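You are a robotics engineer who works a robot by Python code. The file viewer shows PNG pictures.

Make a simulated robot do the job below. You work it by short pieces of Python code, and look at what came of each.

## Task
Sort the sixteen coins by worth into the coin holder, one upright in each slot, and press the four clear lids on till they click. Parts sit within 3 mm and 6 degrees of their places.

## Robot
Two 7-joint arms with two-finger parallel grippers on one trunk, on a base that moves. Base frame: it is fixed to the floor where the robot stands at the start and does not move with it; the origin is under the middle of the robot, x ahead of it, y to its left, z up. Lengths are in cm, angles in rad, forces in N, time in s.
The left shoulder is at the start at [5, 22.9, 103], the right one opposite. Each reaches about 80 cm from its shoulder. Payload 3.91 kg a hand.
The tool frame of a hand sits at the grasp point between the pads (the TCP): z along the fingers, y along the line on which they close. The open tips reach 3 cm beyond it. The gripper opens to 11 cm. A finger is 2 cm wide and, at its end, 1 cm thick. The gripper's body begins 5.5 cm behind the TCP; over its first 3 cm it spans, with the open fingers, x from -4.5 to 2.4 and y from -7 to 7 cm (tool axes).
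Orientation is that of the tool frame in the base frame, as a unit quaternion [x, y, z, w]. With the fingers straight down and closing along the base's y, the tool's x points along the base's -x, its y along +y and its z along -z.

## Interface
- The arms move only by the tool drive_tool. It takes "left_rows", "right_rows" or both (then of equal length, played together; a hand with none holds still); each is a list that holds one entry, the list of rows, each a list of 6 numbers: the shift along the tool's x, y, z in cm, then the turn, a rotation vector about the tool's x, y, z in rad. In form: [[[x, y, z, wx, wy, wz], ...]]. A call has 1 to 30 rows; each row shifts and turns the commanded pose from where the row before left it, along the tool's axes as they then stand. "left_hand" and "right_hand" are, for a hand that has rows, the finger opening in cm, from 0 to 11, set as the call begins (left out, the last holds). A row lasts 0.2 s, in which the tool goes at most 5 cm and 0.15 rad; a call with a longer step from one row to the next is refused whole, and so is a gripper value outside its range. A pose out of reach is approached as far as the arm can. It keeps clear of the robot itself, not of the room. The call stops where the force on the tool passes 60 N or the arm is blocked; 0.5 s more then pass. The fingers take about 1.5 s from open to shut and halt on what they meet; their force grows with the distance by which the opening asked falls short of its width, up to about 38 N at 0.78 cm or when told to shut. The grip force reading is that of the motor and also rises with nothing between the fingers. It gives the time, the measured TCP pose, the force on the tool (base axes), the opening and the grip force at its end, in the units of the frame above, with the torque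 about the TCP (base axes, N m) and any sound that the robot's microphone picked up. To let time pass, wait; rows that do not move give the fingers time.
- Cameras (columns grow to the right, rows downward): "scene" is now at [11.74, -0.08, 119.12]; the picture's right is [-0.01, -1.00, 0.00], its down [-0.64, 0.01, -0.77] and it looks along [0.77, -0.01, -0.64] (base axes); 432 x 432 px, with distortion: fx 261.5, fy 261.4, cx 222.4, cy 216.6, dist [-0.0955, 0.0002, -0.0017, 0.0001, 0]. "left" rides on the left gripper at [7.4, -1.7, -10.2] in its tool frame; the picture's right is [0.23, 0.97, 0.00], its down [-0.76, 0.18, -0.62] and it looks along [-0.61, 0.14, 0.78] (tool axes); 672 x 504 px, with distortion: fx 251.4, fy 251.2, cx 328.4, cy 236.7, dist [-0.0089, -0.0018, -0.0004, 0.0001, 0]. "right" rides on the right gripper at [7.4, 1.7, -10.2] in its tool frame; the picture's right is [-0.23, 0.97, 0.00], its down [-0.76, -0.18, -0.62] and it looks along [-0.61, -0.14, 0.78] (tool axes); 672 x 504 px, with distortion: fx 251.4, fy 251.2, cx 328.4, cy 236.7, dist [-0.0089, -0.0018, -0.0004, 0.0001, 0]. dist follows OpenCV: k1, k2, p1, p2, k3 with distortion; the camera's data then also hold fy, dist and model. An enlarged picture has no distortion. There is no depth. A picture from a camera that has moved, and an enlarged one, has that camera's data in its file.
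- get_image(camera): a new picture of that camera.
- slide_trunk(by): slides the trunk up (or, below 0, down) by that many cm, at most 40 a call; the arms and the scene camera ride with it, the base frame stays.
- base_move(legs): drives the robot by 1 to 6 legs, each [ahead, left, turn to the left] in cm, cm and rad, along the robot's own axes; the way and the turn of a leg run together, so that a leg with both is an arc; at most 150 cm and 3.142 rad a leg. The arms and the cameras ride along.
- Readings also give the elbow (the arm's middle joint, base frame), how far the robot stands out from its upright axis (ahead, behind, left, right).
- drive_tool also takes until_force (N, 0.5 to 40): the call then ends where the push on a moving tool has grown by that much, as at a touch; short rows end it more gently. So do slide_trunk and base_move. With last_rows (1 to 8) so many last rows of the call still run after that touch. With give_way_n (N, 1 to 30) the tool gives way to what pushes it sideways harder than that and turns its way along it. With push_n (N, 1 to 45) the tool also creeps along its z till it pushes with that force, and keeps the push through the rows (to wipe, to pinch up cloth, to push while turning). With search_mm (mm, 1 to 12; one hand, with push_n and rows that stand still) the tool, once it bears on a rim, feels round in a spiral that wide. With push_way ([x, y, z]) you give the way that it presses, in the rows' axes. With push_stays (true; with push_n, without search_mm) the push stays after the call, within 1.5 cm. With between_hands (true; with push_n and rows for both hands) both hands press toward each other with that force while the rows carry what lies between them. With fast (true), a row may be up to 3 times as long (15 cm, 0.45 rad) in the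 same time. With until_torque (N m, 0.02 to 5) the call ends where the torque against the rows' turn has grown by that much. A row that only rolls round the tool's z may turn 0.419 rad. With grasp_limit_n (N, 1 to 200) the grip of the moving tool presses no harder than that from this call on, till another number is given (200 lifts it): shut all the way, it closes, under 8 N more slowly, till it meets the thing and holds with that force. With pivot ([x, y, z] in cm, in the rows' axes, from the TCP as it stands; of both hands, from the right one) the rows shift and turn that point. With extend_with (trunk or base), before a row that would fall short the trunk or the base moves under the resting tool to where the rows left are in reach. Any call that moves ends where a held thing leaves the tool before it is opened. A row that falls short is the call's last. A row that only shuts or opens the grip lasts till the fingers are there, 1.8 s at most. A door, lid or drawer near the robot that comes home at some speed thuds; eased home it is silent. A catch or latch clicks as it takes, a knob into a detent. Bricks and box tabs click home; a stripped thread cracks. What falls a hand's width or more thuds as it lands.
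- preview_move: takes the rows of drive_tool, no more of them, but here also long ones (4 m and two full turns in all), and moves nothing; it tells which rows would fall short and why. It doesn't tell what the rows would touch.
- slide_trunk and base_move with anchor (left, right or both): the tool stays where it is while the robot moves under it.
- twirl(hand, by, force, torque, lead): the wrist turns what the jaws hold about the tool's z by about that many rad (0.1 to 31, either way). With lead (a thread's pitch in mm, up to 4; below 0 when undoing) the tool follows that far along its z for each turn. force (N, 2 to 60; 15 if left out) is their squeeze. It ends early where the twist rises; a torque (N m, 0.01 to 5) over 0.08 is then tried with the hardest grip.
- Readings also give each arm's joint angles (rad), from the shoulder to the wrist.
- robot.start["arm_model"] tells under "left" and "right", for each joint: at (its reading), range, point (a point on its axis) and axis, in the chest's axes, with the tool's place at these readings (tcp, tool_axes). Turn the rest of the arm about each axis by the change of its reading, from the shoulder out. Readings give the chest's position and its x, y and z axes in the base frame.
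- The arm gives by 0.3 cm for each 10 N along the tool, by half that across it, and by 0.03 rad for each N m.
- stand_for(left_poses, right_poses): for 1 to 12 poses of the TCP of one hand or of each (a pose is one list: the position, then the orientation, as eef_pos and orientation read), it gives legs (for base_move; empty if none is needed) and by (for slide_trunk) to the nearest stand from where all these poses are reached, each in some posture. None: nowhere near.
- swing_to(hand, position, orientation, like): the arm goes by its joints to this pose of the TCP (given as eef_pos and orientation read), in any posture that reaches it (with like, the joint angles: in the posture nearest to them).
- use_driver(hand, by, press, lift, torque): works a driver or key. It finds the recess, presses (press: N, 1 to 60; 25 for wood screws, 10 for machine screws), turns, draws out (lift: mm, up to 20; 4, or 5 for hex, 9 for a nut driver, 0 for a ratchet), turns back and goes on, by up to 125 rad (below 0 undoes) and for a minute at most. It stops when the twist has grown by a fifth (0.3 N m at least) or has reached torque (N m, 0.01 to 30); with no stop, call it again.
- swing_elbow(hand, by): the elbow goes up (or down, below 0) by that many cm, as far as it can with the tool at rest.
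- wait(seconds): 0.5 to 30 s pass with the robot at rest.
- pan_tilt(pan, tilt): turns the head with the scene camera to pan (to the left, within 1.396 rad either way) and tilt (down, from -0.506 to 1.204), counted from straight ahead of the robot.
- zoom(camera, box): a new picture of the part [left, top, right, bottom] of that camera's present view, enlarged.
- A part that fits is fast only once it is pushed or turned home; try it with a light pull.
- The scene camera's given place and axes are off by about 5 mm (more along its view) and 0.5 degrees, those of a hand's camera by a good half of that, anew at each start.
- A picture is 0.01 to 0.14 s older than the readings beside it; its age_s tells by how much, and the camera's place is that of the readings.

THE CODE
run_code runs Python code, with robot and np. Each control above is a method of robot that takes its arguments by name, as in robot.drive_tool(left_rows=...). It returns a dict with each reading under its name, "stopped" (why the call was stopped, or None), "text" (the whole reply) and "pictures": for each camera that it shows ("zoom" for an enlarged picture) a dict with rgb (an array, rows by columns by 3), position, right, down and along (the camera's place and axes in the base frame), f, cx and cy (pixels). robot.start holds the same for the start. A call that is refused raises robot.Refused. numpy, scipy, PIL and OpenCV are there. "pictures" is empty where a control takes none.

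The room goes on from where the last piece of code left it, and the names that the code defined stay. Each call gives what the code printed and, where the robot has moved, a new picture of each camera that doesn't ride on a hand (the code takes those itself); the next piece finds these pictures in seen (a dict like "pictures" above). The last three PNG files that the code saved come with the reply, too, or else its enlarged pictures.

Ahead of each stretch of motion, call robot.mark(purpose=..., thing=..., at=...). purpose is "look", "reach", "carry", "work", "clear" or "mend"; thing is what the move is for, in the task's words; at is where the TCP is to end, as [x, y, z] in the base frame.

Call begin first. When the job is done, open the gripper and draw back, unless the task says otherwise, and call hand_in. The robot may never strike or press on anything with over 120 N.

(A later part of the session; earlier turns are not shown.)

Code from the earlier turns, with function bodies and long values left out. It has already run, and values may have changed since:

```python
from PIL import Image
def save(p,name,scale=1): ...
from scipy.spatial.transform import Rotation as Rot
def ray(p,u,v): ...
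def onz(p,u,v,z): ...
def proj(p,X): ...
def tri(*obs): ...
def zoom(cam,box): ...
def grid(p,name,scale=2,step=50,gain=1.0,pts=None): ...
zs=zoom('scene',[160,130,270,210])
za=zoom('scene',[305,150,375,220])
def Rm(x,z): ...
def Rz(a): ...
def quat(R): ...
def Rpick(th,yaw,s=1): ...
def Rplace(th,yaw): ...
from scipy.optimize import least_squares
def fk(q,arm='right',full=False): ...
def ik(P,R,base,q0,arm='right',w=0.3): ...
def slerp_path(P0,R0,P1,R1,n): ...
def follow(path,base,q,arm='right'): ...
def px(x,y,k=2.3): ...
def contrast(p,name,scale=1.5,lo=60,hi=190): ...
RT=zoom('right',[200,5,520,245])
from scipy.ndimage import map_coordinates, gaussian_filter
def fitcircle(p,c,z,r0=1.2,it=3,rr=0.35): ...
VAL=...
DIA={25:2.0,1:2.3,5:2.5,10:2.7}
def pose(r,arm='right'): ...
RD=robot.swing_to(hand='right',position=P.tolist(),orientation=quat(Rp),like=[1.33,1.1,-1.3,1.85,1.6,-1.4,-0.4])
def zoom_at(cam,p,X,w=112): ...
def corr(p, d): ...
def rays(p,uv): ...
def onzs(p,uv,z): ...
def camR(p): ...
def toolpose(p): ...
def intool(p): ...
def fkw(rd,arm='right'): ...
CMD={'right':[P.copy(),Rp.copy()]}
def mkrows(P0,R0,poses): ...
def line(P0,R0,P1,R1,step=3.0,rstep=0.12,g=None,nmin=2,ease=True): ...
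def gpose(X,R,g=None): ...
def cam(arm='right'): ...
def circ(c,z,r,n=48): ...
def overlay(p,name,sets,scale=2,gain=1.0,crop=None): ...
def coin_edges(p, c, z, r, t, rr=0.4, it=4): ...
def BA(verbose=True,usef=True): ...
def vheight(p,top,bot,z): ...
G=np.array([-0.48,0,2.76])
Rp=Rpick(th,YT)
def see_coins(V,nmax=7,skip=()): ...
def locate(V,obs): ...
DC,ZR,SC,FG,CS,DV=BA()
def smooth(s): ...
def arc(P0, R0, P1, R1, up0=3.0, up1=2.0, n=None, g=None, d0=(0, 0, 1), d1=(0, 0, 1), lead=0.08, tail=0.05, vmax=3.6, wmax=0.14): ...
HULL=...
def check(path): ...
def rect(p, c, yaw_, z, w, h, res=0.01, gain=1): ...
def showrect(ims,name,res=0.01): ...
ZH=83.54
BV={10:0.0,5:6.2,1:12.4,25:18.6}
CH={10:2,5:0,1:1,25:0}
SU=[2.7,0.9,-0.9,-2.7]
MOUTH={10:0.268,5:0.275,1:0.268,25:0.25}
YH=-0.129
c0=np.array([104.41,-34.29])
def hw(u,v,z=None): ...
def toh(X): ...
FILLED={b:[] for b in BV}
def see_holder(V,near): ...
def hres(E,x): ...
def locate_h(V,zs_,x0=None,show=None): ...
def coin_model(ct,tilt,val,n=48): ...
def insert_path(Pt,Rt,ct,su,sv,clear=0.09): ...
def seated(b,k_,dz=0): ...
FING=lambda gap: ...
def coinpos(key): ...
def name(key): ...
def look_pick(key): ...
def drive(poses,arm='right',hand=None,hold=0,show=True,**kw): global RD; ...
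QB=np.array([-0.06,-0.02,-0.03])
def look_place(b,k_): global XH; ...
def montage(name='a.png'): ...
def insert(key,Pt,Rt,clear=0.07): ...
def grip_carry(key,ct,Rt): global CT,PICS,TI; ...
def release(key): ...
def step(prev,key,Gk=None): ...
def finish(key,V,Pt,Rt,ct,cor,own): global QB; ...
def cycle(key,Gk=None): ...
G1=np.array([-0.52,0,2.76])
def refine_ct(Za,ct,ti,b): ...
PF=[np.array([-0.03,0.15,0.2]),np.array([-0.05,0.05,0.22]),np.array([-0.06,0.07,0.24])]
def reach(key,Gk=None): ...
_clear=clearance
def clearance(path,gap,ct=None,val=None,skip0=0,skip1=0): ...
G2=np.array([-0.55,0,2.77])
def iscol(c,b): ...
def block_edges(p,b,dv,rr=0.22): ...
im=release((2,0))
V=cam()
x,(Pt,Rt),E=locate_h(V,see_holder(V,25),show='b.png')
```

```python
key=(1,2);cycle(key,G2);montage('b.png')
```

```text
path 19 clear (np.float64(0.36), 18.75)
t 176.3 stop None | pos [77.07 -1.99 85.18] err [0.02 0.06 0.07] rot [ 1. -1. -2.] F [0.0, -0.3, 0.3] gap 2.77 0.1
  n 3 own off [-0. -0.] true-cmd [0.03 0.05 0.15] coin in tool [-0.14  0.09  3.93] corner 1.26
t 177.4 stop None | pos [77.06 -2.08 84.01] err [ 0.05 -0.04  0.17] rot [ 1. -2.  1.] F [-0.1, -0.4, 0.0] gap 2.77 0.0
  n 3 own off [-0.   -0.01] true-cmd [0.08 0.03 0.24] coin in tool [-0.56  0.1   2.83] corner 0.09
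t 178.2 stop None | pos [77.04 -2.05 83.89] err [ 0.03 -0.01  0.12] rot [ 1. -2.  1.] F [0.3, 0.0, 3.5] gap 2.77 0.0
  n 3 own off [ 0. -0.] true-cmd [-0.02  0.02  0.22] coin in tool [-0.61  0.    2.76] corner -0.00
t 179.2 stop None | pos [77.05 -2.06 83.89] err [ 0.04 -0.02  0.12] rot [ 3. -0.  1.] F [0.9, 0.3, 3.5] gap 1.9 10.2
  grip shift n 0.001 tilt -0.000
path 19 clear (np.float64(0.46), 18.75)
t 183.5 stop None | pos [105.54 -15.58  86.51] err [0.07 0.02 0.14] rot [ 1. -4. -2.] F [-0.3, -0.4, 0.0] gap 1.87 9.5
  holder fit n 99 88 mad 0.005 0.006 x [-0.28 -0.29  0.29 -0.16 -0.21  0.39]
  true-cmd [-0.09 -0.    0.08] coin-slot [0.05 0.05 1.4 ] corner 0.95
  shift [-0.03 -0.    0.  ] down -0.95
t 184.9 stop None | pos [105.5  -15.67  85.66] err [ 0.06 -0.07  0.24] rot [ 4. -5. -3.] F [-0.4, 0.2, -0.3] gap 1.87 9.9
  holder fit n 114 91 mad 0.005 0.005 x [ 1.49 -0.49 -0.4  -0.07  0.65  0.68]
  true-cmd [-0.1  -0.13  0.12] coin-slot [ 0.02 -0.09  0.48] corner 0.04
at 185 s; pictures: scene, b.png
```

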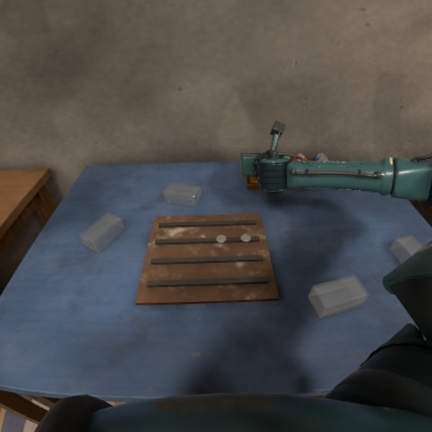

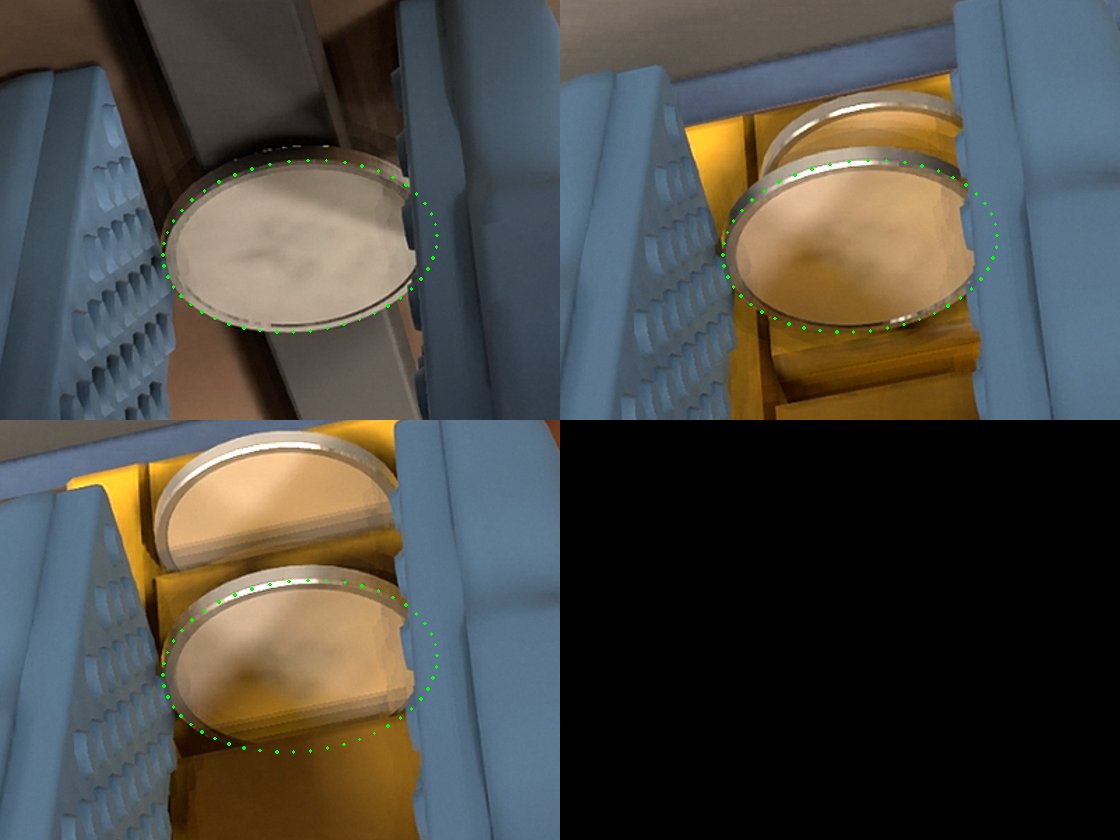

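```python
G2=np.array([-0.53,0,2.77])
step((1,2),(2,2),G2);key=(2,2)
```

```text
t 185.4 stop None | pos [105.5  -15.7   85.66] err [ 0.06 -0.1   0.24] rot [ 3. -2.  2.] F [0.5, 0.0, -0.3] gap 2.79 0.0
  holder fit n 119 115 mad 0.005 0.006 x [ 0.47  1.04  0.52 -0.63  0.47  1.14]
path 19 clear (np.float64(0.37), 18.75)
t 189.6 stop None | pos [81.9  -3.17 85.23] err [0.01 0.04 0.12] rot [ 0.  4. -7.] F [0.7, 0.2, 0.4] gap 2.79 0.1
  n 2 own off [-0. -0.] true-cmd [0.01 0.   0.18] coin in tool [-0.16  0.02  3.98] corner 1.30
t 190.6 stop None | pos [82.04 -3.19 83.93] err [ 0.16 -0.01  0.11] rot [-0.  1. -7.] F [-0.4, -0.4, -0.2] gap 2.79 0.1
  n 2 own off [-0. -0.] true-cmd [ 0.11 -0.02  0.19] coin in tool [-0.59  0.11  2.77] corner 0.02
t 191.8 stop None | pos [82.04 -3.2  83.94] err [ 0.16 -0.02  0.12] rot [-0.  1. -7.] F [0.1, 0.3, -0.3] gap 1.93 9.3
  grip shift n -0.035 tilt -0.001
path 19 clear (np.float64(0.46), 18.75)
t 196.1 stop None | pos [103.73 -15.59  86.71] err [ 0.04 -0.25  0.36] rot [ 3. -2. -1.] F [-0.8, 0.2, -0.8] gap 1.93 9.0
  holder fit n 118 104 mad 0.005 0.006 x [ 0.37  1.13 -0.07 -0.32  0.15  1.05]
  true-cmd [-0.1  -0.21  0.26] coin-slot [ 0.05 -0.13  1.56] corner 1.10
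  shift [-0.02  0.04  0.  ] down -0.97
t 197.4 stop None | pos [103.64 -15.23  85.7 ] err [-0.03  0.07  0.33] rot [5. 1. 0.] F [0.3, 0.2, -0.1] gap 1.93 9.0
  holder fit n 117 99 mad 0.006 0.006 x [ 0.38  1.1  -1.44 -0.69  0.81  0.73]
  true-cmd [-0.1  -0.08  0.2 ] coin-slot [0.01 0.05 0.54] corner 0.07
at 197 s; pictures: scene, b.png
```

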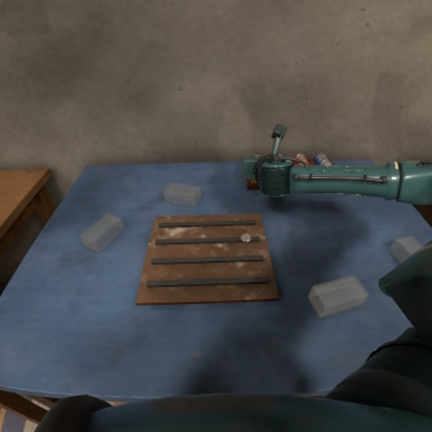

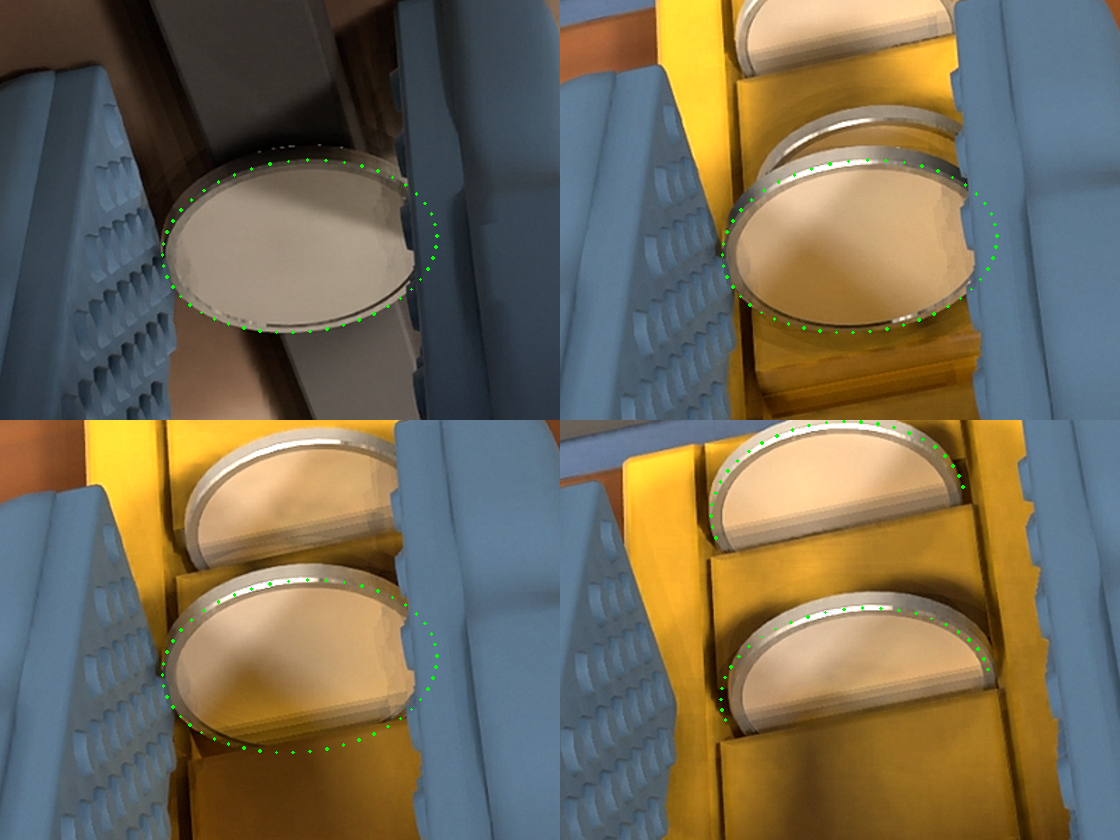

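```python
im=release((2,2));key=(2,3)
out=reach(key,G2)
V=out[0];xloc=locate(V,see_coins(V))[0]
LA=zoom('right',[180,200,330,312]);LB=zoom('right',[330,205,442,289]);LV=V
SS=robot.get_image(camera='scene')['pictures']['scene']
SL={n:zoom('scene',b) for n,b in dict(A=[146,160,218,232],B=[68,198,140,270],C=[300,260,376,336],D=[360,220,432,292],H=[240,125,350,235]).items()}
finish(key,*out);PICS.append(im);montage('b.png')
grid(LV,'a.png',1.5)
```

```text
t 198.0 stop None | pos [103.64 -15.23  85.69] err [-0.03  0.07  0.32] rot [5. 1. 0.] F [0.9, 0.1, 0.4] gap 2.79 0.1
  holder fit n 129 120 mad 0.005 0.006 x [ 0.63  1.34 -0.93 -1.    0.99  0.81]
path 19 clear (np.float64(0.37), 18.75)
t 202.3 stop None | pos [81.19 -7.91 85.09] err [-0.05  0.16 -0.05] rot [ 4.  2. -3.] F [0.9, -0.3, 0.7] gap 2.79 0.0
  n 1 own off [-0.   -0.01] true-cmd [-0.06  0.14  0.05] coin in tool [-0.04 -0.11  3.83] corner 1.20
t 203.3 stop None | pos [81.34 -8.09 84.01] err [0.06 0.04 0.11] rot [ 4.  2. -3.] F [0.4, 0.0, -0.6] gap 2.79 0.0
  n 1 own off [-0. -0.] true-cmd [0.01 0.06 0.12] coin in tool [-0.56  0.01  2.77] corner 0.03
t 204.3 stop None | pos [81.33 -8.09 84.  ] err [0.05 0.04 0.1 ] rot [ 4.  2. -3.] F [0.3, 0.7, 0.6] gap 1.93 10.3
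  grip shift n -0.039 tilt 0.000
path 19 clear (np.float64(0.46), 18.75)
t 208.6 stop None | pos [101.8  -15.15  86.53] err [-0.09 -0.06  0.22] rot [ 3. -4. -1.] F [-0.3, 0.7, -0.2] gap 1.89 9.9
  holder fit n 121 102 mad 0.005 0.007 x [ 0.61  0.64 -0.2   0.24  0.17  1.02]
  true-cmd [-0.16 -0.19  0.17] coin-slot [-0.03 -0.1   1.48] corner 0.98
  shift [-0.    0.03  0.  ] down -0.92
t 209.9 stop None | pos [101.79 -14.97  85.53] err [-0.1   0.09  0.14] rot [ 5. -5. -4.] F [-0.6, -0.3, -0.7] gap 1.89 9.6
  holder fit n 120 100 mad 0.006 0.005 x [ 1.02 -0.42  0.02 -0.97  0.98 -1.06]
  true-cmd [-0.14 -0.06  0.16] coin-slot [-0.02  0.07  0.55] corner 0.05
at 210 s; pictures: scene, b.png, a.png
```

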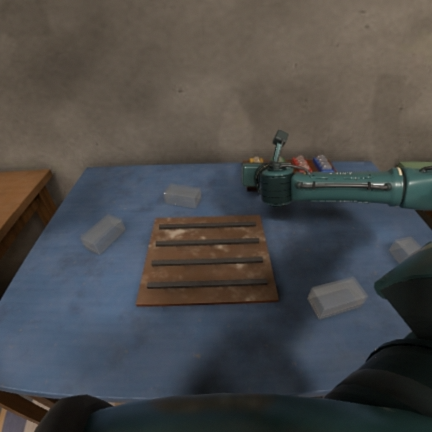

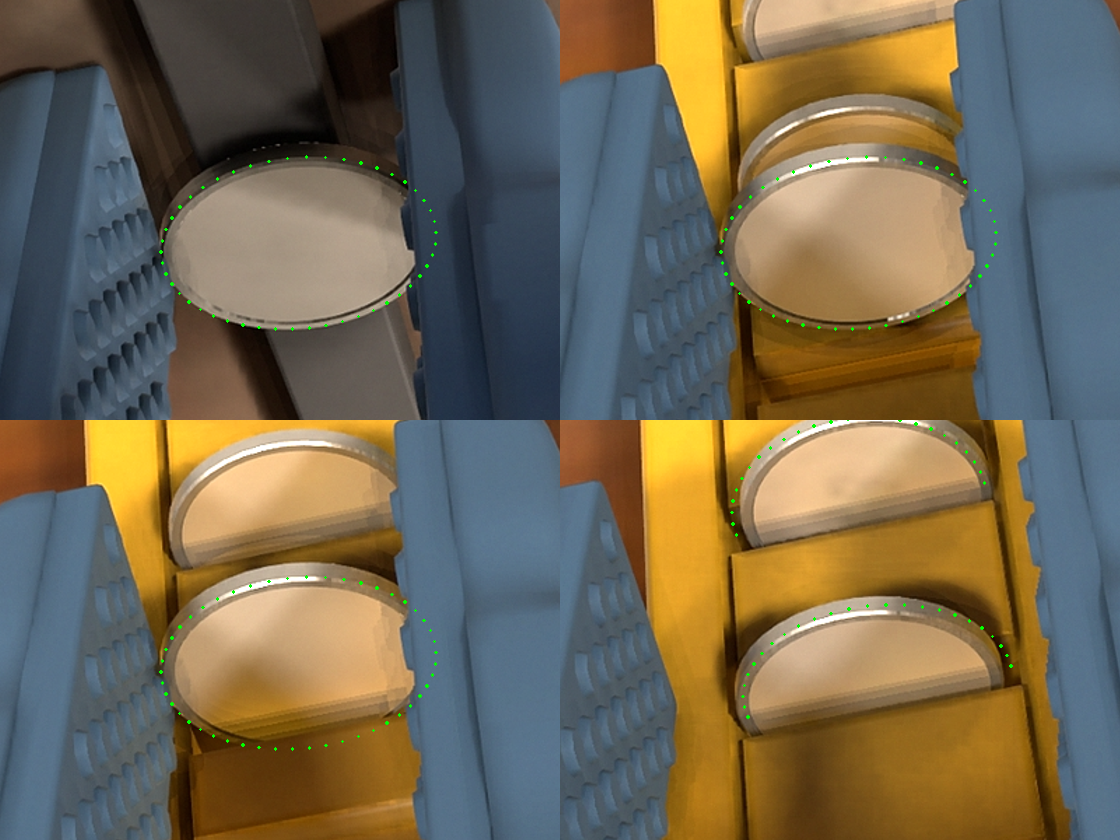

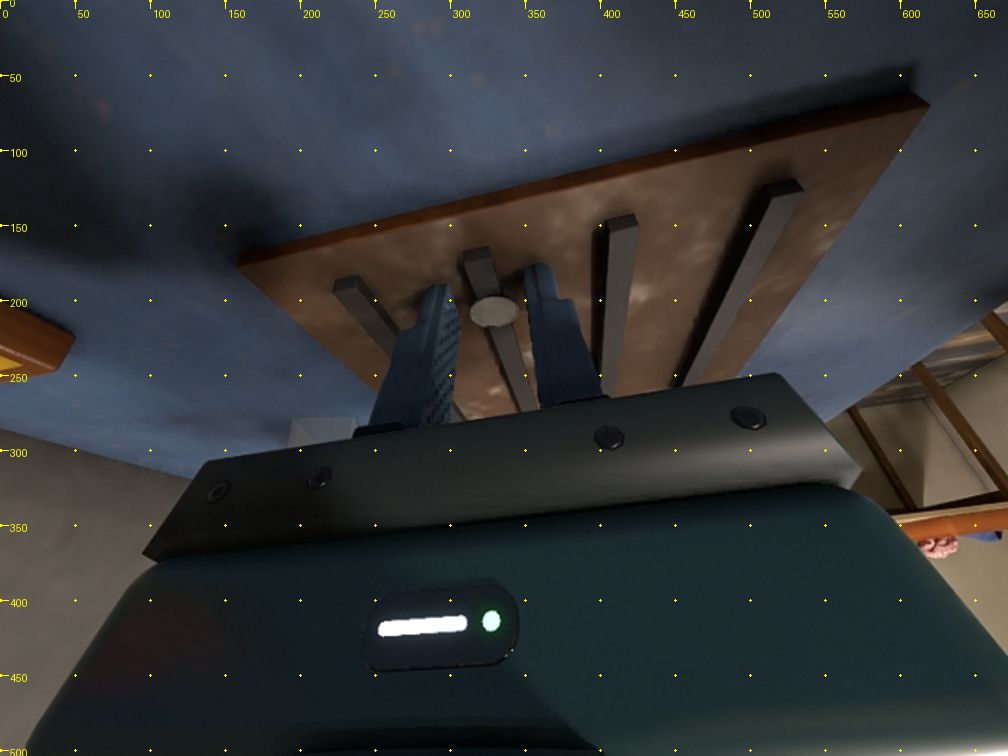

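```python
im=release((2,3));im.save('a.png')
SS=robot.get_image(camera='scene')['pictures']['scene']
SL={n:zoom('scene',b) for n,b in dict(A=[146,160,218,232],B=[68,198,140,270],C=[300,260,376,336],D=[360,220,432,292],T=[130,185,285,340]).items()}
def stretch(p,scale=1.5,lo=1,hi=99.5):
    a=np.asarray(p['rgb']).astype(float);l,h=np.percentile(a,[lo,hi]);a=np.clip((a-l)/(h-l)*255,0,255)
    return Image.fromarray(a.astype(np.uint8)).resize((int(a.shape[1]*scale),int(a.shape[0]*scale)),Image.BICUBIC)
W=Image.new('RGB',(1296,1296))
for i,n in enumerate('ABCD'): W.paste(stretch(SL[n]),((i%2)*648,(i//2)*648))
W.save('b.png')
grid(SL['T'],'c.png',2.3)
```

```text
t 210.5 stop None | pos [101.75 -15.    85.62] err [-0.14  0.06  0.23] rot [ 5. -5. -4.] F [-0.2, -0.3, -0.1] gap 2.79 0.0
  holder fit n 122 115 mad 0.004 0.006 x [-0.36 -0.92  0.43  0.56  0.08  1.57]
at 211 s; pictures: scene, a.png, b.png, c.png
```

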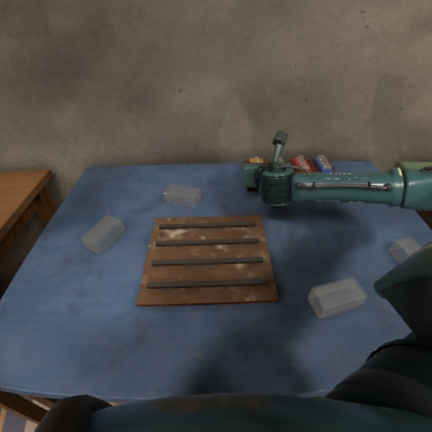

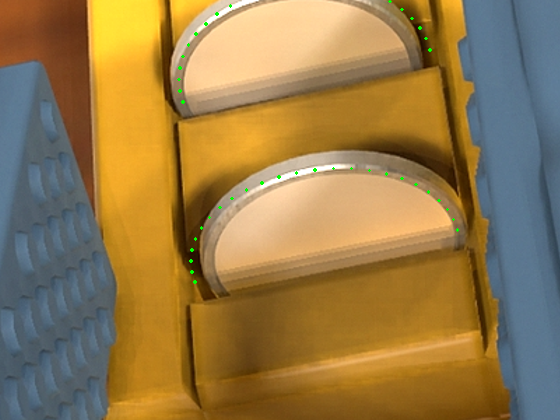

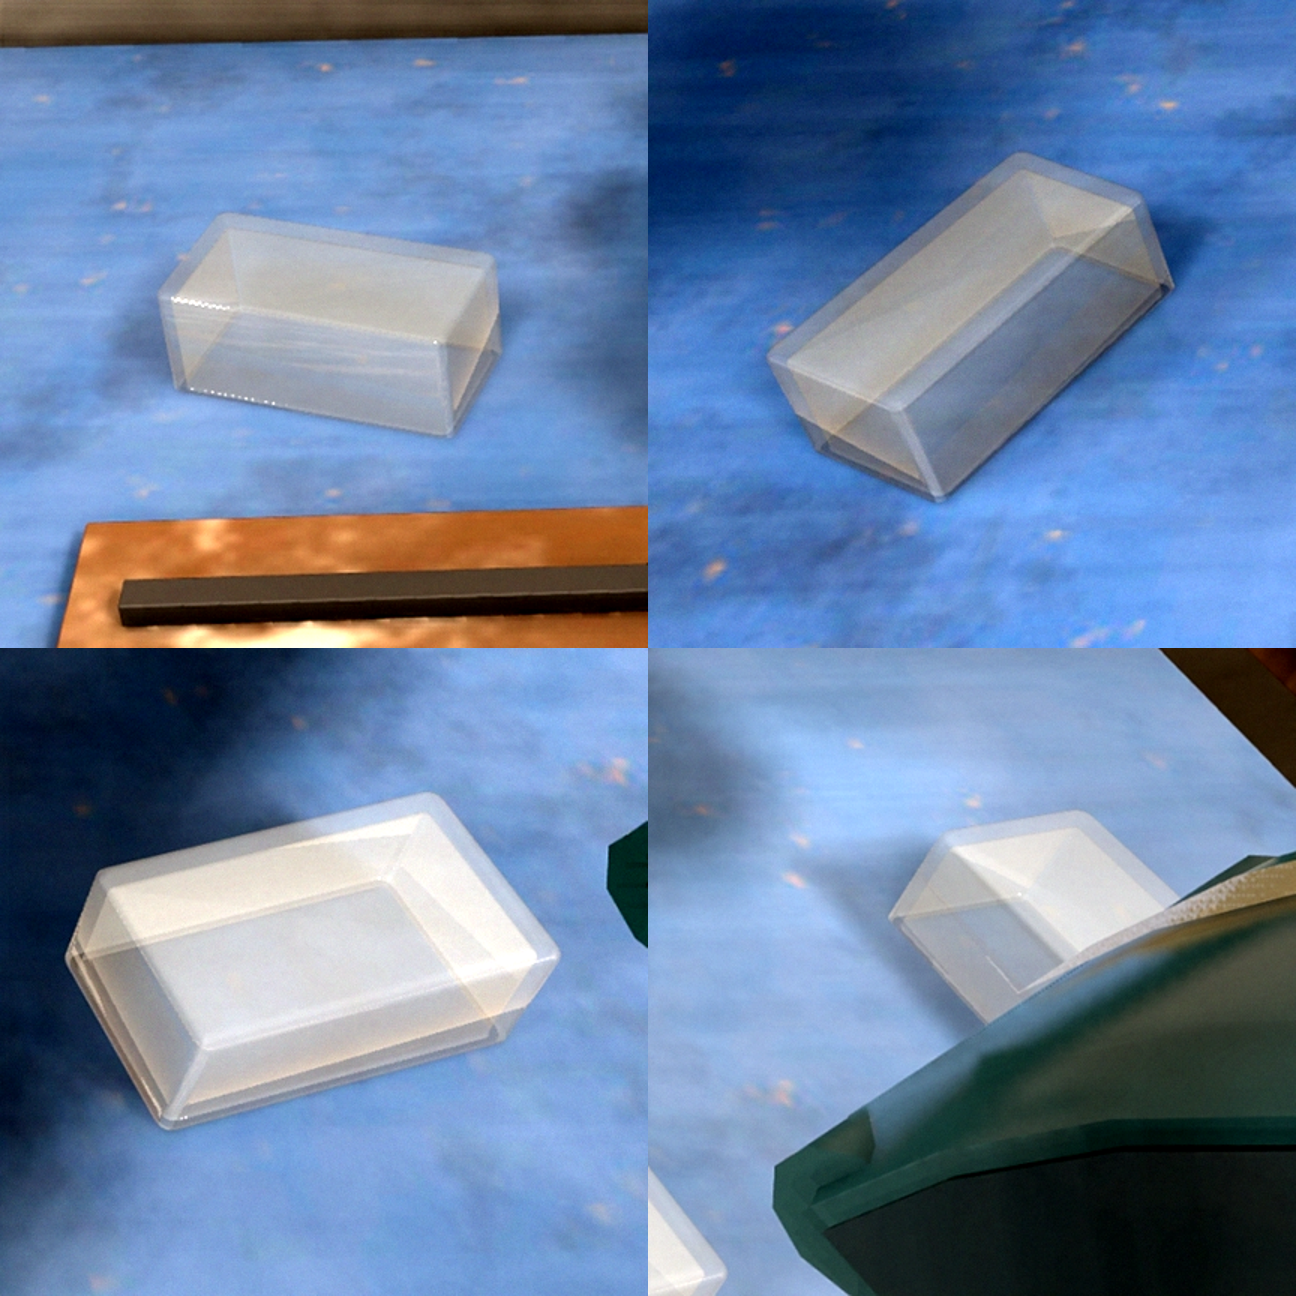

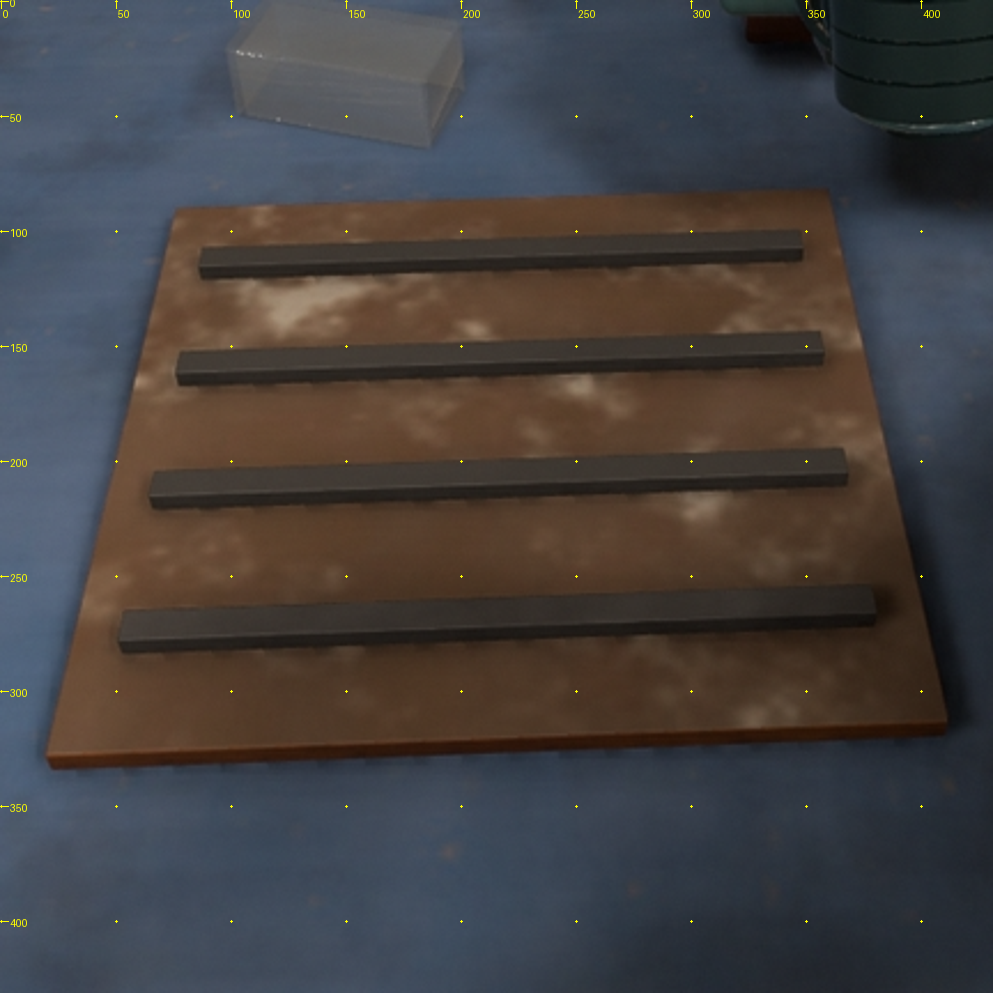

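```python
RTc=corr(RT,DC+DV[0])
TC=np.array([onz(RTc,*px(*uv,1.8),ZR-0.7) for uv in ((208,37),(1034,310),(730,879),(167,760))]);print(TC)
def scal(p,uvs,X):
    s=least_squares(lambda d:np.r_[((proj(corr(p,d),X)-np.array(uvs))/0.6).ravel(),d[:3]/[.5,.5,.8],d[3:]/0.009],np.zeros(6),x_scale=[1,1,1,.01,.01,.01])
    print(s.x*[1,1,1,1e3,1e3,1e3],s.fun[:-6]*0.6);return s.x
DS=scal(SL['T'],[px(949,721),px(46,755),px(175,209),px(828,189)],TC)
DS0=scal(zs,[px(757,642,2),px(66,602,2),px(207,321,2),px(767,346,2)],TC)
ZT=80.05
LID={'A':(corr(SL['A'],DS),(0,0),1.5,[(222,211),(497,253),(443,343),(158,295)],[(174,390),(452,439),(502,350)]),
'B':(corr(SL['B'],DS),(648,0),1.5,[(1019,150),(1142,192),(903,408),(765,353)],[(1175,289),(940,505),(814,450)]),
'C':(corr(SL['C'],DS),(0,648),1.5,[(100,868),(435,789),(563,957),(203,1043)],[(64,958),(165,1133),(505,1039)]),
'D':(corr(za,DS0),(0,0),2,[(522,316),(690,313),(855,495),(676,503)],[(482,431),(624,619),(806,617)])}
print('tray thick',vheight(corr(SL['T'],DS),px(949,721),px(945,736),ZR-0.7),vheight(corr(SL['T'],DS),px(46,755),px(50,769),ZR-0.7))
def boxpts(x,y,a,L,W_,H,z0=None):
    z0=ZT if z0 is None else z0
    c=np.array([[sx*L/2,sy*W_/2,0] for sx,sy in((1,1),(1,-1),(-1,-1),(-1,1))])@Rz(a).T+[x,y,z0]
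    return c+[0,0,H],c
LP={}
for n,(p,off,sc,top,bot) in LID.items():
    tu=np.array([px(u-off[0],v-off[1],sc) for u,v in top]);bu=np.array([px(u-off[0],v-off[1],sc) for u,v in bot])
    T_=onzs(p,tu,83.0);e=[T_[1]-T_[0],T_[2]-T_[1]];e=max(e,key=np.linalg.norm)
    def f(x):
        t,b=boxpts(*x);t=proj(p,t);b=proj(p,b)
        return np.concatenate([t[np.argmin(np.linalg.norm(t-u,axis=1))]-u for u in tu]+[b[np.argmin(np.linalg.norm(b-u,axis=1))]-u for u in bu])
    s=least_squares(f,[*T_.mean(0)[:2],np.arctan2(e[1],e[0]),8,4,3]);LP[n]=s.x;print(n,s.x,np.abs(s.fun).max().round(1))
print(hw(0,0),hw(0,18.6))
```

```text
[[ 67.57  -9.14  80.83]
 [ 70.46  14.46  80.83]
 [ 92.21  11.85  80.83]
 [ 89.31 -11.85  80.83]]
[ 0.04  0.06 -0.41 11.78 -4.49  1.36] [-0.04 -0.01  0.07  0.27  0.13 -0.41 -0.17  0.05]
[ 0.22 -0.18 -0.3   8.46 -8.79  4.13] [ 0.2   0.18  0.04 -0.15 -0.04 -0.05 -0.23 -0.02]
tray thick (array([67.56, -9.14, 80.83]), np.float64(0.7358936066673181)) (array([70.48, 14.46, 80.83]), np.float64(0.6511860491942656))
A [98.64  5.16 -2.    8.14  4.21  3.23] 0.7
B [87.78 22.3   2.55  8.11  4.13  3.28] 3.3
C [ 65.59 -18.56  -1.49   8.06   4.13   3.35] 1.9
D [ 70.56 -37.78  -3.12   8.06   4.06   3.2 ] 1.2
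[104.41 -34.29  83.54] [106.8  -15.84  83.54]
at 211 s; pictures: none, as the robot has not moved
```

```python
def Rlid(phi,psi,s=1): return Rz(psi)@Rm([s*np.cos(phi),0,s*np.sin(phi)],[np.sin(phi),0,-np.cos(phi)])
qn=np.array(RD['right_joint angles']);print(qn)
GL=np.array([0,0,2.0])
cur=CMD['right']
opts={'A':[1.14],'B':[-0.59,2.55],'C':[1.65,-1.49],'D':[0.02]}
for cz in (103,111):
  base=(34.8,4.1,0.3558,cz);print('cz',cz)
  for phid in (15,25,35):
    phi=np.radians(phid)
    Rb=Rlid(phi,YH);Pb=hw(0,9,88)-Rb@GL
    qb,me,mm,tot=follow(slerp_path(cur[0],cur[1],Pb,Rb,5),base,qn)
    print(' phi',phid,'place',qb,round(me,2),round(mm,2))
    for n in 'ABCD':
        for psi in opts[n]:
            R=Rlid(phi,psi);P=np.r_[LP[n][:2],82.3]-R@GL
            q,me,mm,tot=follow(slerp_path(Pb,Rb,P,R,8),base,qb)
            print('   ',n,psi,q,round(me,2),round(mm,2),'elbow',(Rz(0.3558)@fk(q,full=True)[2][3]+[34.8,4.1,cz]).round(0))
```

```text
[ 1.2   1.2  -1.5   1.91  0.07 -1.17 -1.48]
cz 103
 phi 15 place [ 1.69  1.08 -1.59  1.12  1.45 -1.45 -2.61] 0.0 0.4
    A 1.14 [ 1.71  0.7  -1.81  1.51  1.57 -1.15 -3.  ] 5.37 0.0 elbow [ 77. -24. 106.]
    B -0.59 [ 1.69  0.02 -1.8   1.08  1.55 -1.54 -1.14] 0.0 0.42 elbow [ 76.  -4. 106.]
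    B 2.55 [ 2.16  0.08 -2.57  1.86  1.08 -0.15 -3.  ] 19.85 0.0 elbow [ 73.  -8. 119.]
    C 1.65 [ 0.7   2.12 -0.97  2.51 -1.2   0.97 -0.93] 6.37 0.0 elbow [ 49. -44. 115.]
    C -1.49 [ 1.68  1.43 -1.71  2.51  1.57 -1.82 -0.2 ] 4.06 0.0 elbow [ 64. -42. 103.]
    D 0.02 [ 1.33  2.38 -1.5   2.31  1.56 -1.13 -2.86] 0.01 0.14 elbow [ 36. -44. 108.]
 phi 25 place [ 1.62  1.19 -1.51  1.35  1.3  -1.33 -2.48] 0.0 0.52
    A 1.14 [ 1.76  0.79 -1.91  1.6   1.57 -0.92 -3.  ] 4.73 0.0 elbow [ 76. -27. 107.]
    B -0.59 [ 1.71 -0.04 -1.86  1.1   1.44 -1.59 -1.06] 0.0 0.36 elbow [ 75.  -2. 107.]
    B 2.55 [ 1.71  0.09 -2.04  0.77 -0.7   1.39 -1.67] 17.59 0.0 elbow [ 77.  -6. 107.]
    C 1.65 [ 0.94  2.17 -1.25  2.51 -1.11  0.94 -1.12] 5.9 0.0 elbow [ 45. -45. 113.]
    C -1.49 [ 1.93  1.2  -2.06  2.51  1.58 -1.83  0.  ] 3.56 0.0 elbow [ 69. -38. 107.]
    D 0.02 [ 1.15  2.5  -1.54  2.38  1.53 -0.75 -2.87] 0.01 0.06 elbow [ 34. -42. 113.]
 phi 35 place [ 1.51  1.27 -1.43  1.52  1.13 -1.21 -2.35] 0.0 0.62
    A 1.14 [ 1.83  0.85 -2.06  1.67  1.57 -0.65 -3.  ] 4.18 0.0 elbow [ 75. -29. 108.]
    B -0.59 [ 1.7  -0.11 -1.91  1.1   1.34 -1.65 -0.99] 0.0 0.29 elbow [ 74.  -0. 106.]
    B 2.55 [ 1.57  0.1  -1.76  0.62 -0.81  1.54 -1.73] 14.38 0.0 elbow [ 77.  -6. 103.]
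    C 1.65 [ 0.98  2.21 -1.39  2.45 -0.9   0.89 -1.39] 3.37 0.0 elbow [ 44. -45. 113.]
    C -1.49 [ 2.01  0.97 -2.24  2.51  1.63 -1.82  0.18] 2.5 0.0 elbow [ 72. -33. 110.]
    D 0.02 [ 0.62  2.57 -1.57  2.42  0.66 -0.06 -1.96] 0.15 0.0 elbow [ 40. -38. 123.]
cz 111
 phi 15 place [ 1.47  1.08 -1.49  1.14  1.4  -1.31 -2.58] 0.0 0.42
    A 1.14 [ 1.68  0.65 -2.03  1.46  1.57 -0.92 -3.  ] 4.99 0.0 elbow [ 78. -23. 113.]
    B -0.59 [ 1.49  0.01 -1.74  1.03  1.35 -1.49 -1.13] 0.0 0.41 elbow [ 76.  -3. 108.]
    B 2.55 [ 1.97  0.09 -2.57  1.76  0.98 -0.18 -3.  ] 18.24 0.0 elbow [ 75.  -7. 121.]
    C 1.65 [ 0.19  2.05 -0.91  2.51 -1.6   0.58 -0.7 ] 3.07 0.0 elbow [ 56. -43. 124.]
    C -1.49 [ 1.15  1.41 -1.59  2.51  1.18 -1.65 -0.15] 2.53 0.0 elbow [ 64. -42. 108.]
    D 0.02 [ 0.05  2.33 -1.25  2.26  1.09 -0.06 -2.12] 0.01 0.23 elbow [ 55. -38. 131.]
 phi 25 place [ 1.39  1.18 -1.44  1.35  1.24 -1.17 -2.43] 0.0 0.57
    A 1.14 [ 1.73  0.71 -2.14  1.54  1.57 -0.67 -3.  ] 4.24 0.0 elbow [ 77. -25. 114.]
    B -0.59 [ 1.49 -0.05 -1.8   1.04  1.23 -1.55 -1.05] 0.0 0.35 elbow [ 75.  -2. 108.]
    B 2.55 [ 1.55  0.06 -2.02  0.69 -0.78  1.32 -1.73] 15.75 0.0 elbow [ 77.  -5. 109.]
    C 1.65 [ 0.18  2.11 -1.03  2.46 -1.15  0.38 -1.23] 1.74 0.0 elbow [ 56. -42. 125.]
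    C -1.49 [ 1.46  1.21 -1.96  2.51  1.19 -1.77  0.07] 1.63 0.0 elbow [ 69. -38. 109.]
    D 0.02 [ 0.5   2.29 -1.56  2.31  0.51 -0.19 -1.77] 0.01 0.2 elbow [ 48. -42. 128.]
 phi 35 place [ 1.29  1.26 -1.39  1.51  1.03 -1.04 -2.27] 0.0 0.73
    A 1.14 [ 1.78  0.75 -2.28  1.59  1.57 -0.39 -3.  ] 3.57 0.0 elbow [ 76. -26. 115.]
    B -0.59 [ 1.47 -0.12 -1.84  1.02  1.11 -1.63 -0.99] 0.0 0.28 elbow [ 74.   0. 108.]
    B 2.55 [ 1.41  0.03 -1.72  0.46 -0.91  1.5  -1.84] 12.58 0.0 elbow [ 76.  -4. 106.]
    C 1.65 [ 0.35  2.06 -1.24  2.36 -0.69  0.45 -1.77] 1.32 0.0 elbow [ 54. -43. 123.]
    C -1.49 [ 1.63  1.   -2.2   2.51  1.27 -1.8   0.28] 0.1 0.0 elbow [ 73. -33. 111.]
    D 0.02 [ 0.73  2.3  -1.8   2.34 -0.25 -0.24 -1.2 ] 0.01 0.17 elbow [ 44. -43. 125.]
at 211 s; pictures: none, as the robot has not moved
```

```python
for cz in (103,110,116):
  base=(34.8,4.1,0.3558,cz);print('cz',cz)
  for phid in (12,22):
    phi=np.radians(phid)
    Rb=Rlid(phi,YH,-1);Pb=hw(0,9,88)-Rb@GL
    qb,e=ik(Pb,Rb,base,np.array([1.6,1.15,-1.5,1.3,1.3,-1.35,0.6]))
    print(' phi',phid,'place',qb,round(e,2),[ (lambda q:(q[0][3].round(2),round(q[1],2)))(ik(hw(0,v,84.5)-Rb@GL,Rb,base,qb)) for v in(0,18.6)])
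    for n in 'ABCD':
        for psi in opts[n][:1 if n=='B' else 2]:
            R=Rlid(phi,psi,-1);P=np.r_[LP[n][:2],82.3]-R@GL
            q,me,mm,tot=follow(slerp_path(Pb,Rb,P,R,8),base,qb)
            print('   ',n,psi,q,round(me,2),round(mm,2),'elbow',(Rz(0.3558)@fk(q,full=True)[2][3]+[34.8,4.1,cz]).round(0))
```

```text
cz 103
 phi 12 place [ 1.69  1.04 -1.58  1.05  1.48 -1.5   0.49] 0.0 [(np.float64(0.98), np.float64(0.0)), (np.float64(1.03), np.float64(0.0))]
    A 1.14 [ 1.56  0.63 -1.56  1.23  1.6  -1.37 -0.19] 0.0 0.54 elbow [ 78. -22. 103.]
    B -0.59 [ 1.69  0.03 -1.78  1.07  1.58 -1.53  1.97] 0.0 0.44 elbow [ 76.  -4. 106.]
    C 1.65 [ 1.04  1.99 -1.17  2.51  1.81 -1.21 -0.79] 2.38 0.0 elbow [ 49. -46. 109.]
    C -1.49 [ 1.52  1.49 -1.53  2.51  1.57 -1.79  2.88] 4.09 0.0 elbow [ 62. -43. 103.]
    D 0.02 [ 1.31  2.34 -1.48  2.28  1.58 -1.18  0.29] 0.01 0.22 elbow [ 37. -45. 108.]
 phi 22 place [ 1.62  1.16 -1.49  1.28  1.33 -1.38  0.62] 0.0 [(np.float64(1.22), np.float64(0.0)), (np.float64(1.27), np.float64(0.0))]
    A 1.14 [ 1.45  0.74 -1.41  1.37  1.54 -1.25 -0.18] 0.0 0.66 elbow [ 77. -26. 100.]
    B -0.59 [ 1.7  -0.02 -1.84  1.1   1.47 -1.57  2.06] 0.0 0.38 elbow [ 75.  -2. 107.]
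    C 1.65 [ 1.24  2.1  -1.4   2.51  1.9  -1.13 -0.98] 0.86 0.0 elbow [ 45. -46. 108.]
    C -1.49 [ 1.17  1.34 -1.21  2.51  1.5  -2.01  3.  ] 3.93 0.0 elbow [ 66. -41. 100.]
    D 0.02 [ 1.34  2.47 -1.56  2.36  1.51 -0.97  0.26] 0.01 0.1 elbow [ 34. -43. 108.]
cz 110
 phi 12 place [ 1.5   1.05 -1.5   1.07  1.43 -1.38  0.51] 0.0 [(np.float64(0.97), np.float64(0.0)), (np.float64(1.02), np.float64(0.0))]
    A 1.14 [ 1.39  0.61 -1.49  1.2   1.48 -1.29 -0.21] 0.0 0.65 elbow [ 78. -22. 105.]
    B -0.59 [ 1.51  0.03 -1.73  1.03  1.41 -1.48  1.98] 0.0 0.43 elbow [ 76.  -4. 108.]
    C 1.65 [ 0.78  1.91 -1.29  2.51  1.5  -0.93 -0.69] 1.33 0.0 elbow [ 53. -46. 116.]
    C -1.49 [ 0.97  1.47 -1.34  2.51  1.24 -1.63  2.92] 2.97 0.0 elbow [ 62. -43. 107.]
    D 0.02 [ 0.88  2.25 -1.54  2.25  1.48 -0.71  0.41] 0.0 0.26 elbow [ 43. -44. 121.]
 phi 22 place [ 1.43  1.16 -1.45  1.29  1.29 -1.24  0.66] 0.0 [(np.float64(1.2), np.float64(0.0)), (np.float64(1.25), np.float64(0.0))]
    A 1.14 [ 1.27  0.72 -1.34  1.33  1.42 -1.17 -0.21] 0.0 0.79 elbow [ 76. -25. 103.]
    B -0.59 [ 1.51 -0.03 -1.78  1.05  1.28 -1.54  2.07] 0.0 0.37 elbow [ 75.  -2. 108.]
    C 1.65 [ 0.83  2.02 -1.42  2.5   1.68 -0.75 -0.95] 0.01 0.02 elbow [ 50. -46. 118.]
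    C -1.49 [ 0.52  1.23 -0.89  2.51  1.11 -2.01  3.  ] 2.36 0.0 elbow [ 64. -40. 100.]
    D 0.02 [ 0.7   2.31 -1.58  2.31  1.19 -0.35  0.66] 0.01 0.2 elbow [ 44. -43. 125.]
cz 116
 phi 12 place [ 1.35  1.02 -1.45  1.03  1.41 -1.27  0.51] 0.0 [(np.float64(0.9), np.float64(0.0)), (np.float64(0.95), np.float64(0.0))]
    A 1.14 [ 1.24  0.57 -1.41  1.12  1.38 -1.23 -0.25] 0.0 0.75 elbow [ 77. -21. 108.]
    B -0.59 [ 1.35  0.   -1.66  0.95  1.24 -1.45  1.95] 0.0 0.4 elbow [ 75.  -3. 109.]
    C 1.65 [ 0.52  1.8  -1.28  2.47  1.18 -0.78 -0.5 ] 0.01 0.04 elbow [ 56. -45. 121.]
    C -1.49 [ 0.17  1.38 -0.78  2.51  0.93 -1.6   2.94] 0.46 0.0 elbow [ 60. -43. 109.]
    D 0.02 [ 0.53  2.09 -1.51  2.17  1.23 -0.41  0.7 ] 0.0 0.34 elbow [ 51. -44. 128.]
 phi 22 place [ 1.29  1.13 -1.43  1.25  1.26 -1.11  0.68] 0.0 [(np.float64(1.14), np.float64(0.0)), (np.float64(1.18), np.float64(0.0))]
    A 1.14 [ 1.12  0.67 -1.27  1.25  1.33 -1.1  -0.27] 0.0 0.9 elbow [ 75. -24. 105.]
    B -0.59 [ 1.34 -0.05 -1.7   0.96  1.09 -1.51  2.04] 0.0 0.35 elbow [ 74.  -2. 109.]
    C 1.65 [ 0.47  1.87 -1.32  2.4   1.47 -0.52 -0.84] 0.01 0.11 elbow [ 55. -45. 123.]
    C -1.49 [ 0.3   1.2  -0.92  2.5   0.84 -1.91  3.  ] 0.02 0.0 elbow [ 62. -41. 104.]
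    D 0.02 [ 0.61  2.12 -1.68  2.23  0.56 -0.28  1.26] 0.0 0.29 elbow [ 49. -44. 128.]
at 211 s; pictures: none, as the robot has not moved
```

```python
robot.mark(purpose='clear',thing='25 cent coin',at=(CMD['right'][0]+[0,0,10]).tolist())
RD=robot.slide_trunk(by=10);print(RD['text'])
CMD['right'][0]=CMD['right'][0]+[0,0,10]
V=cam();print(toolpose(V)[0]-CMD['right'][0]);grid(V,'a.png',1.5)
PHI=np.radians(23)
LH=3.25
def lid_grip(n,psi): return gpose(np.r_[LP[n][:2],80.1+LH-1.0],Rlid(PHI,psi,-1),GL)
tg=lid_grip('A',LP['A'][2]+np.pi);tg=(tg[0]+[0,0,4.0],tg[1])
path=arc(*CMD['right'],*tg,up0=0.5,up1=2.5,g=GL,lead=0,tail=0.05,wmax=0.145)
print(len(path),check(path),np.linalg.norm(Rot.from_matrix(CMD['right'][1].T@tg[1]).as_rotvec()))
base=(34.8,4.1,0.3558,113)
print(follow(path,base,np.array(RD['right_joint angles'])))
print(robot.preview_move(right_rows=[mkrows(*CMD['right'],path)])['text'])
print('max x',max((P+HULL@R.T)[:,0].max() for P,R in path))
```

```text
t: 212.3
left_eef_pos: [72.91, 36.54, 113.95]
left_orientation: [-0.176, 0.984, 0.0, -0.001]
left_force: [-0.9, -1.1, -0.5]
left_moment: [0.01, 0.02, -0.01]
left_finger_gap: 11.0
left_grasp_force: 0.1
left_joint angles: [1.813, 0.599, -1.278, 1.524, 1.772, -2.004, 1.0]
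left_elbow: [49.91, 51.27, 120.03]
right_eef_pos: [101.96, -15.19, 95.46]
right_orientation: [0.816, -0.056, 0.574, 0.036]
right_force: [0.3, 0.0, 0.3]
right_moment: [0.02, 0.02, 0.01]
right_finger_gap: 2.79
right_grasp_force: 0.0
right_joint angles: [1.241, 1.203, -1.539, 1.915, 0.079, -1.171, -1.468]
right_elbow: [68.82, -37.64, 108.99]
trunk travel left (down, up): [-34.9, 15.4]
robot x, y, heading: [34.97, 3.97, 0.351]
stands out: [60.1, 29.5, 45.8, 57.4]
chest position: [34.75, 4.18, 113.02]
chest axes: [[0.9374, 0.3484, -0.0002], [-0.3484, 0.9374, 0.0001], [0.0002, 0.0, 1.0]]
head pan, tilt: [-0.52, 0.719]
[-0.07 -0.09  0.04]
19 (19, np.float64(92.3)) 2.3029459657125217
(array([ 1.29,  0.73, -1.35,  1.35,  1.44, -1.16, -0.2 ]), np.float64(0.0009357176194156351), np.float64(0.5503496399360575), array([0.83, 0.49, 0.85, 0.56, 1.38, 0.58, 1.33]))
every row is in reach
max x 105.50548738032607
at 212 s; pictures: scene, a.png
```

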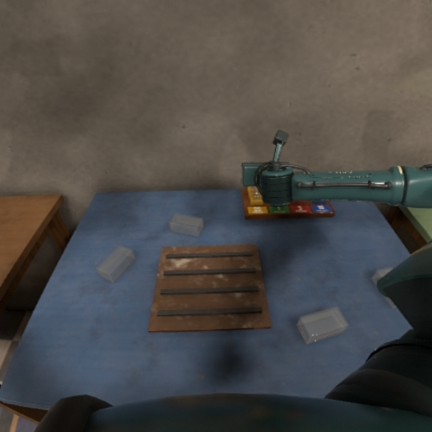

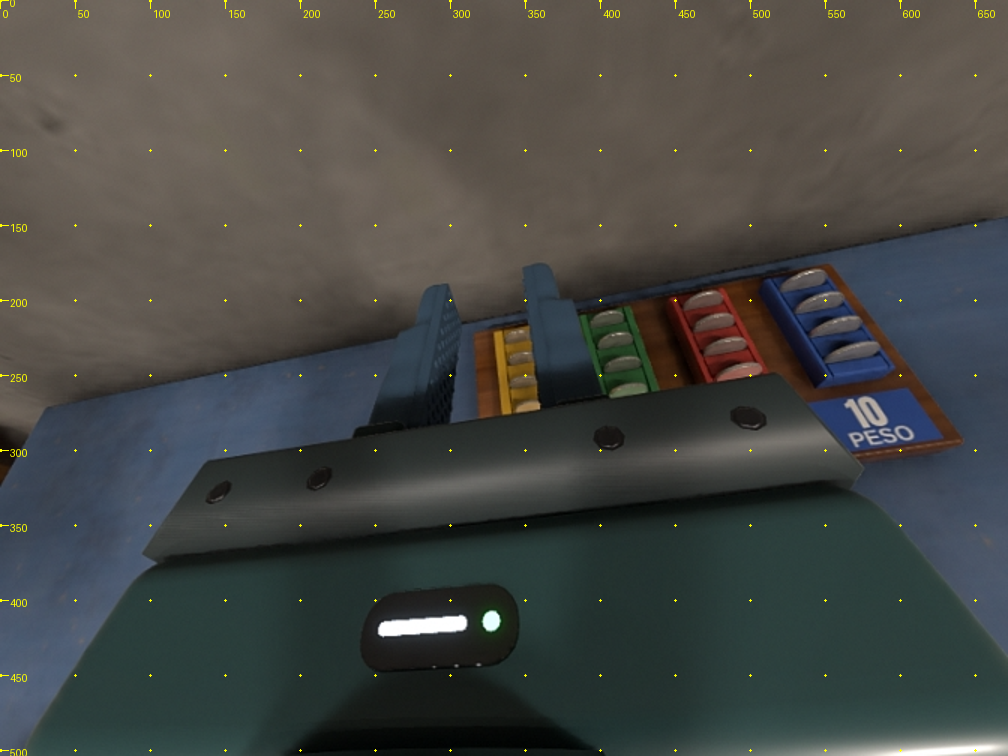

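```python
HZ=zoom('right',[320,165,620,290]);grid(HZ,'a.png',2,gain=1.5,step=0)
robot.mark(purpose='reach',thing='clear lid',at=(tg[0]-[0,0,4]).tolist())
drive(path,hand=6.0);print(RD['right_joint angles'])
VA=cam();ZA=zoom('right',[230,95,430,245])
def boxedges(x,n=14,z0=None):
    t,b=boxpts(*x,z0=z0);s=np.linspace(0,1,n)[:,None];E=[]
    for i in range(4): E+=[t[i]+(t[(i+1)%4]-t[i])*s,b[i]+(b[(i+1)%4]-b[i])*s,t[i]+(b[i]-t[i])*s[::2]]
    return np.concatenate(E)
ZT=80.1
overlay(corr(ZA,DC),'b.png',[(boxedges(LP['A']),'red')],scale=2,gain=1.8)
```

```text
t 216.7 stop None | pos [98.38  4.35 88.33] err [ 0.07 -0.1   0.14] rot [ 1. -2. -1.] F [-0.4, -0.2, 0.3] gap 6.02 0.2
[1.026, 0.641, -0.888, 1.358, 1.175, -1.386, -0.265]
at 217 s; pictures: scene, a.png, b.png
```

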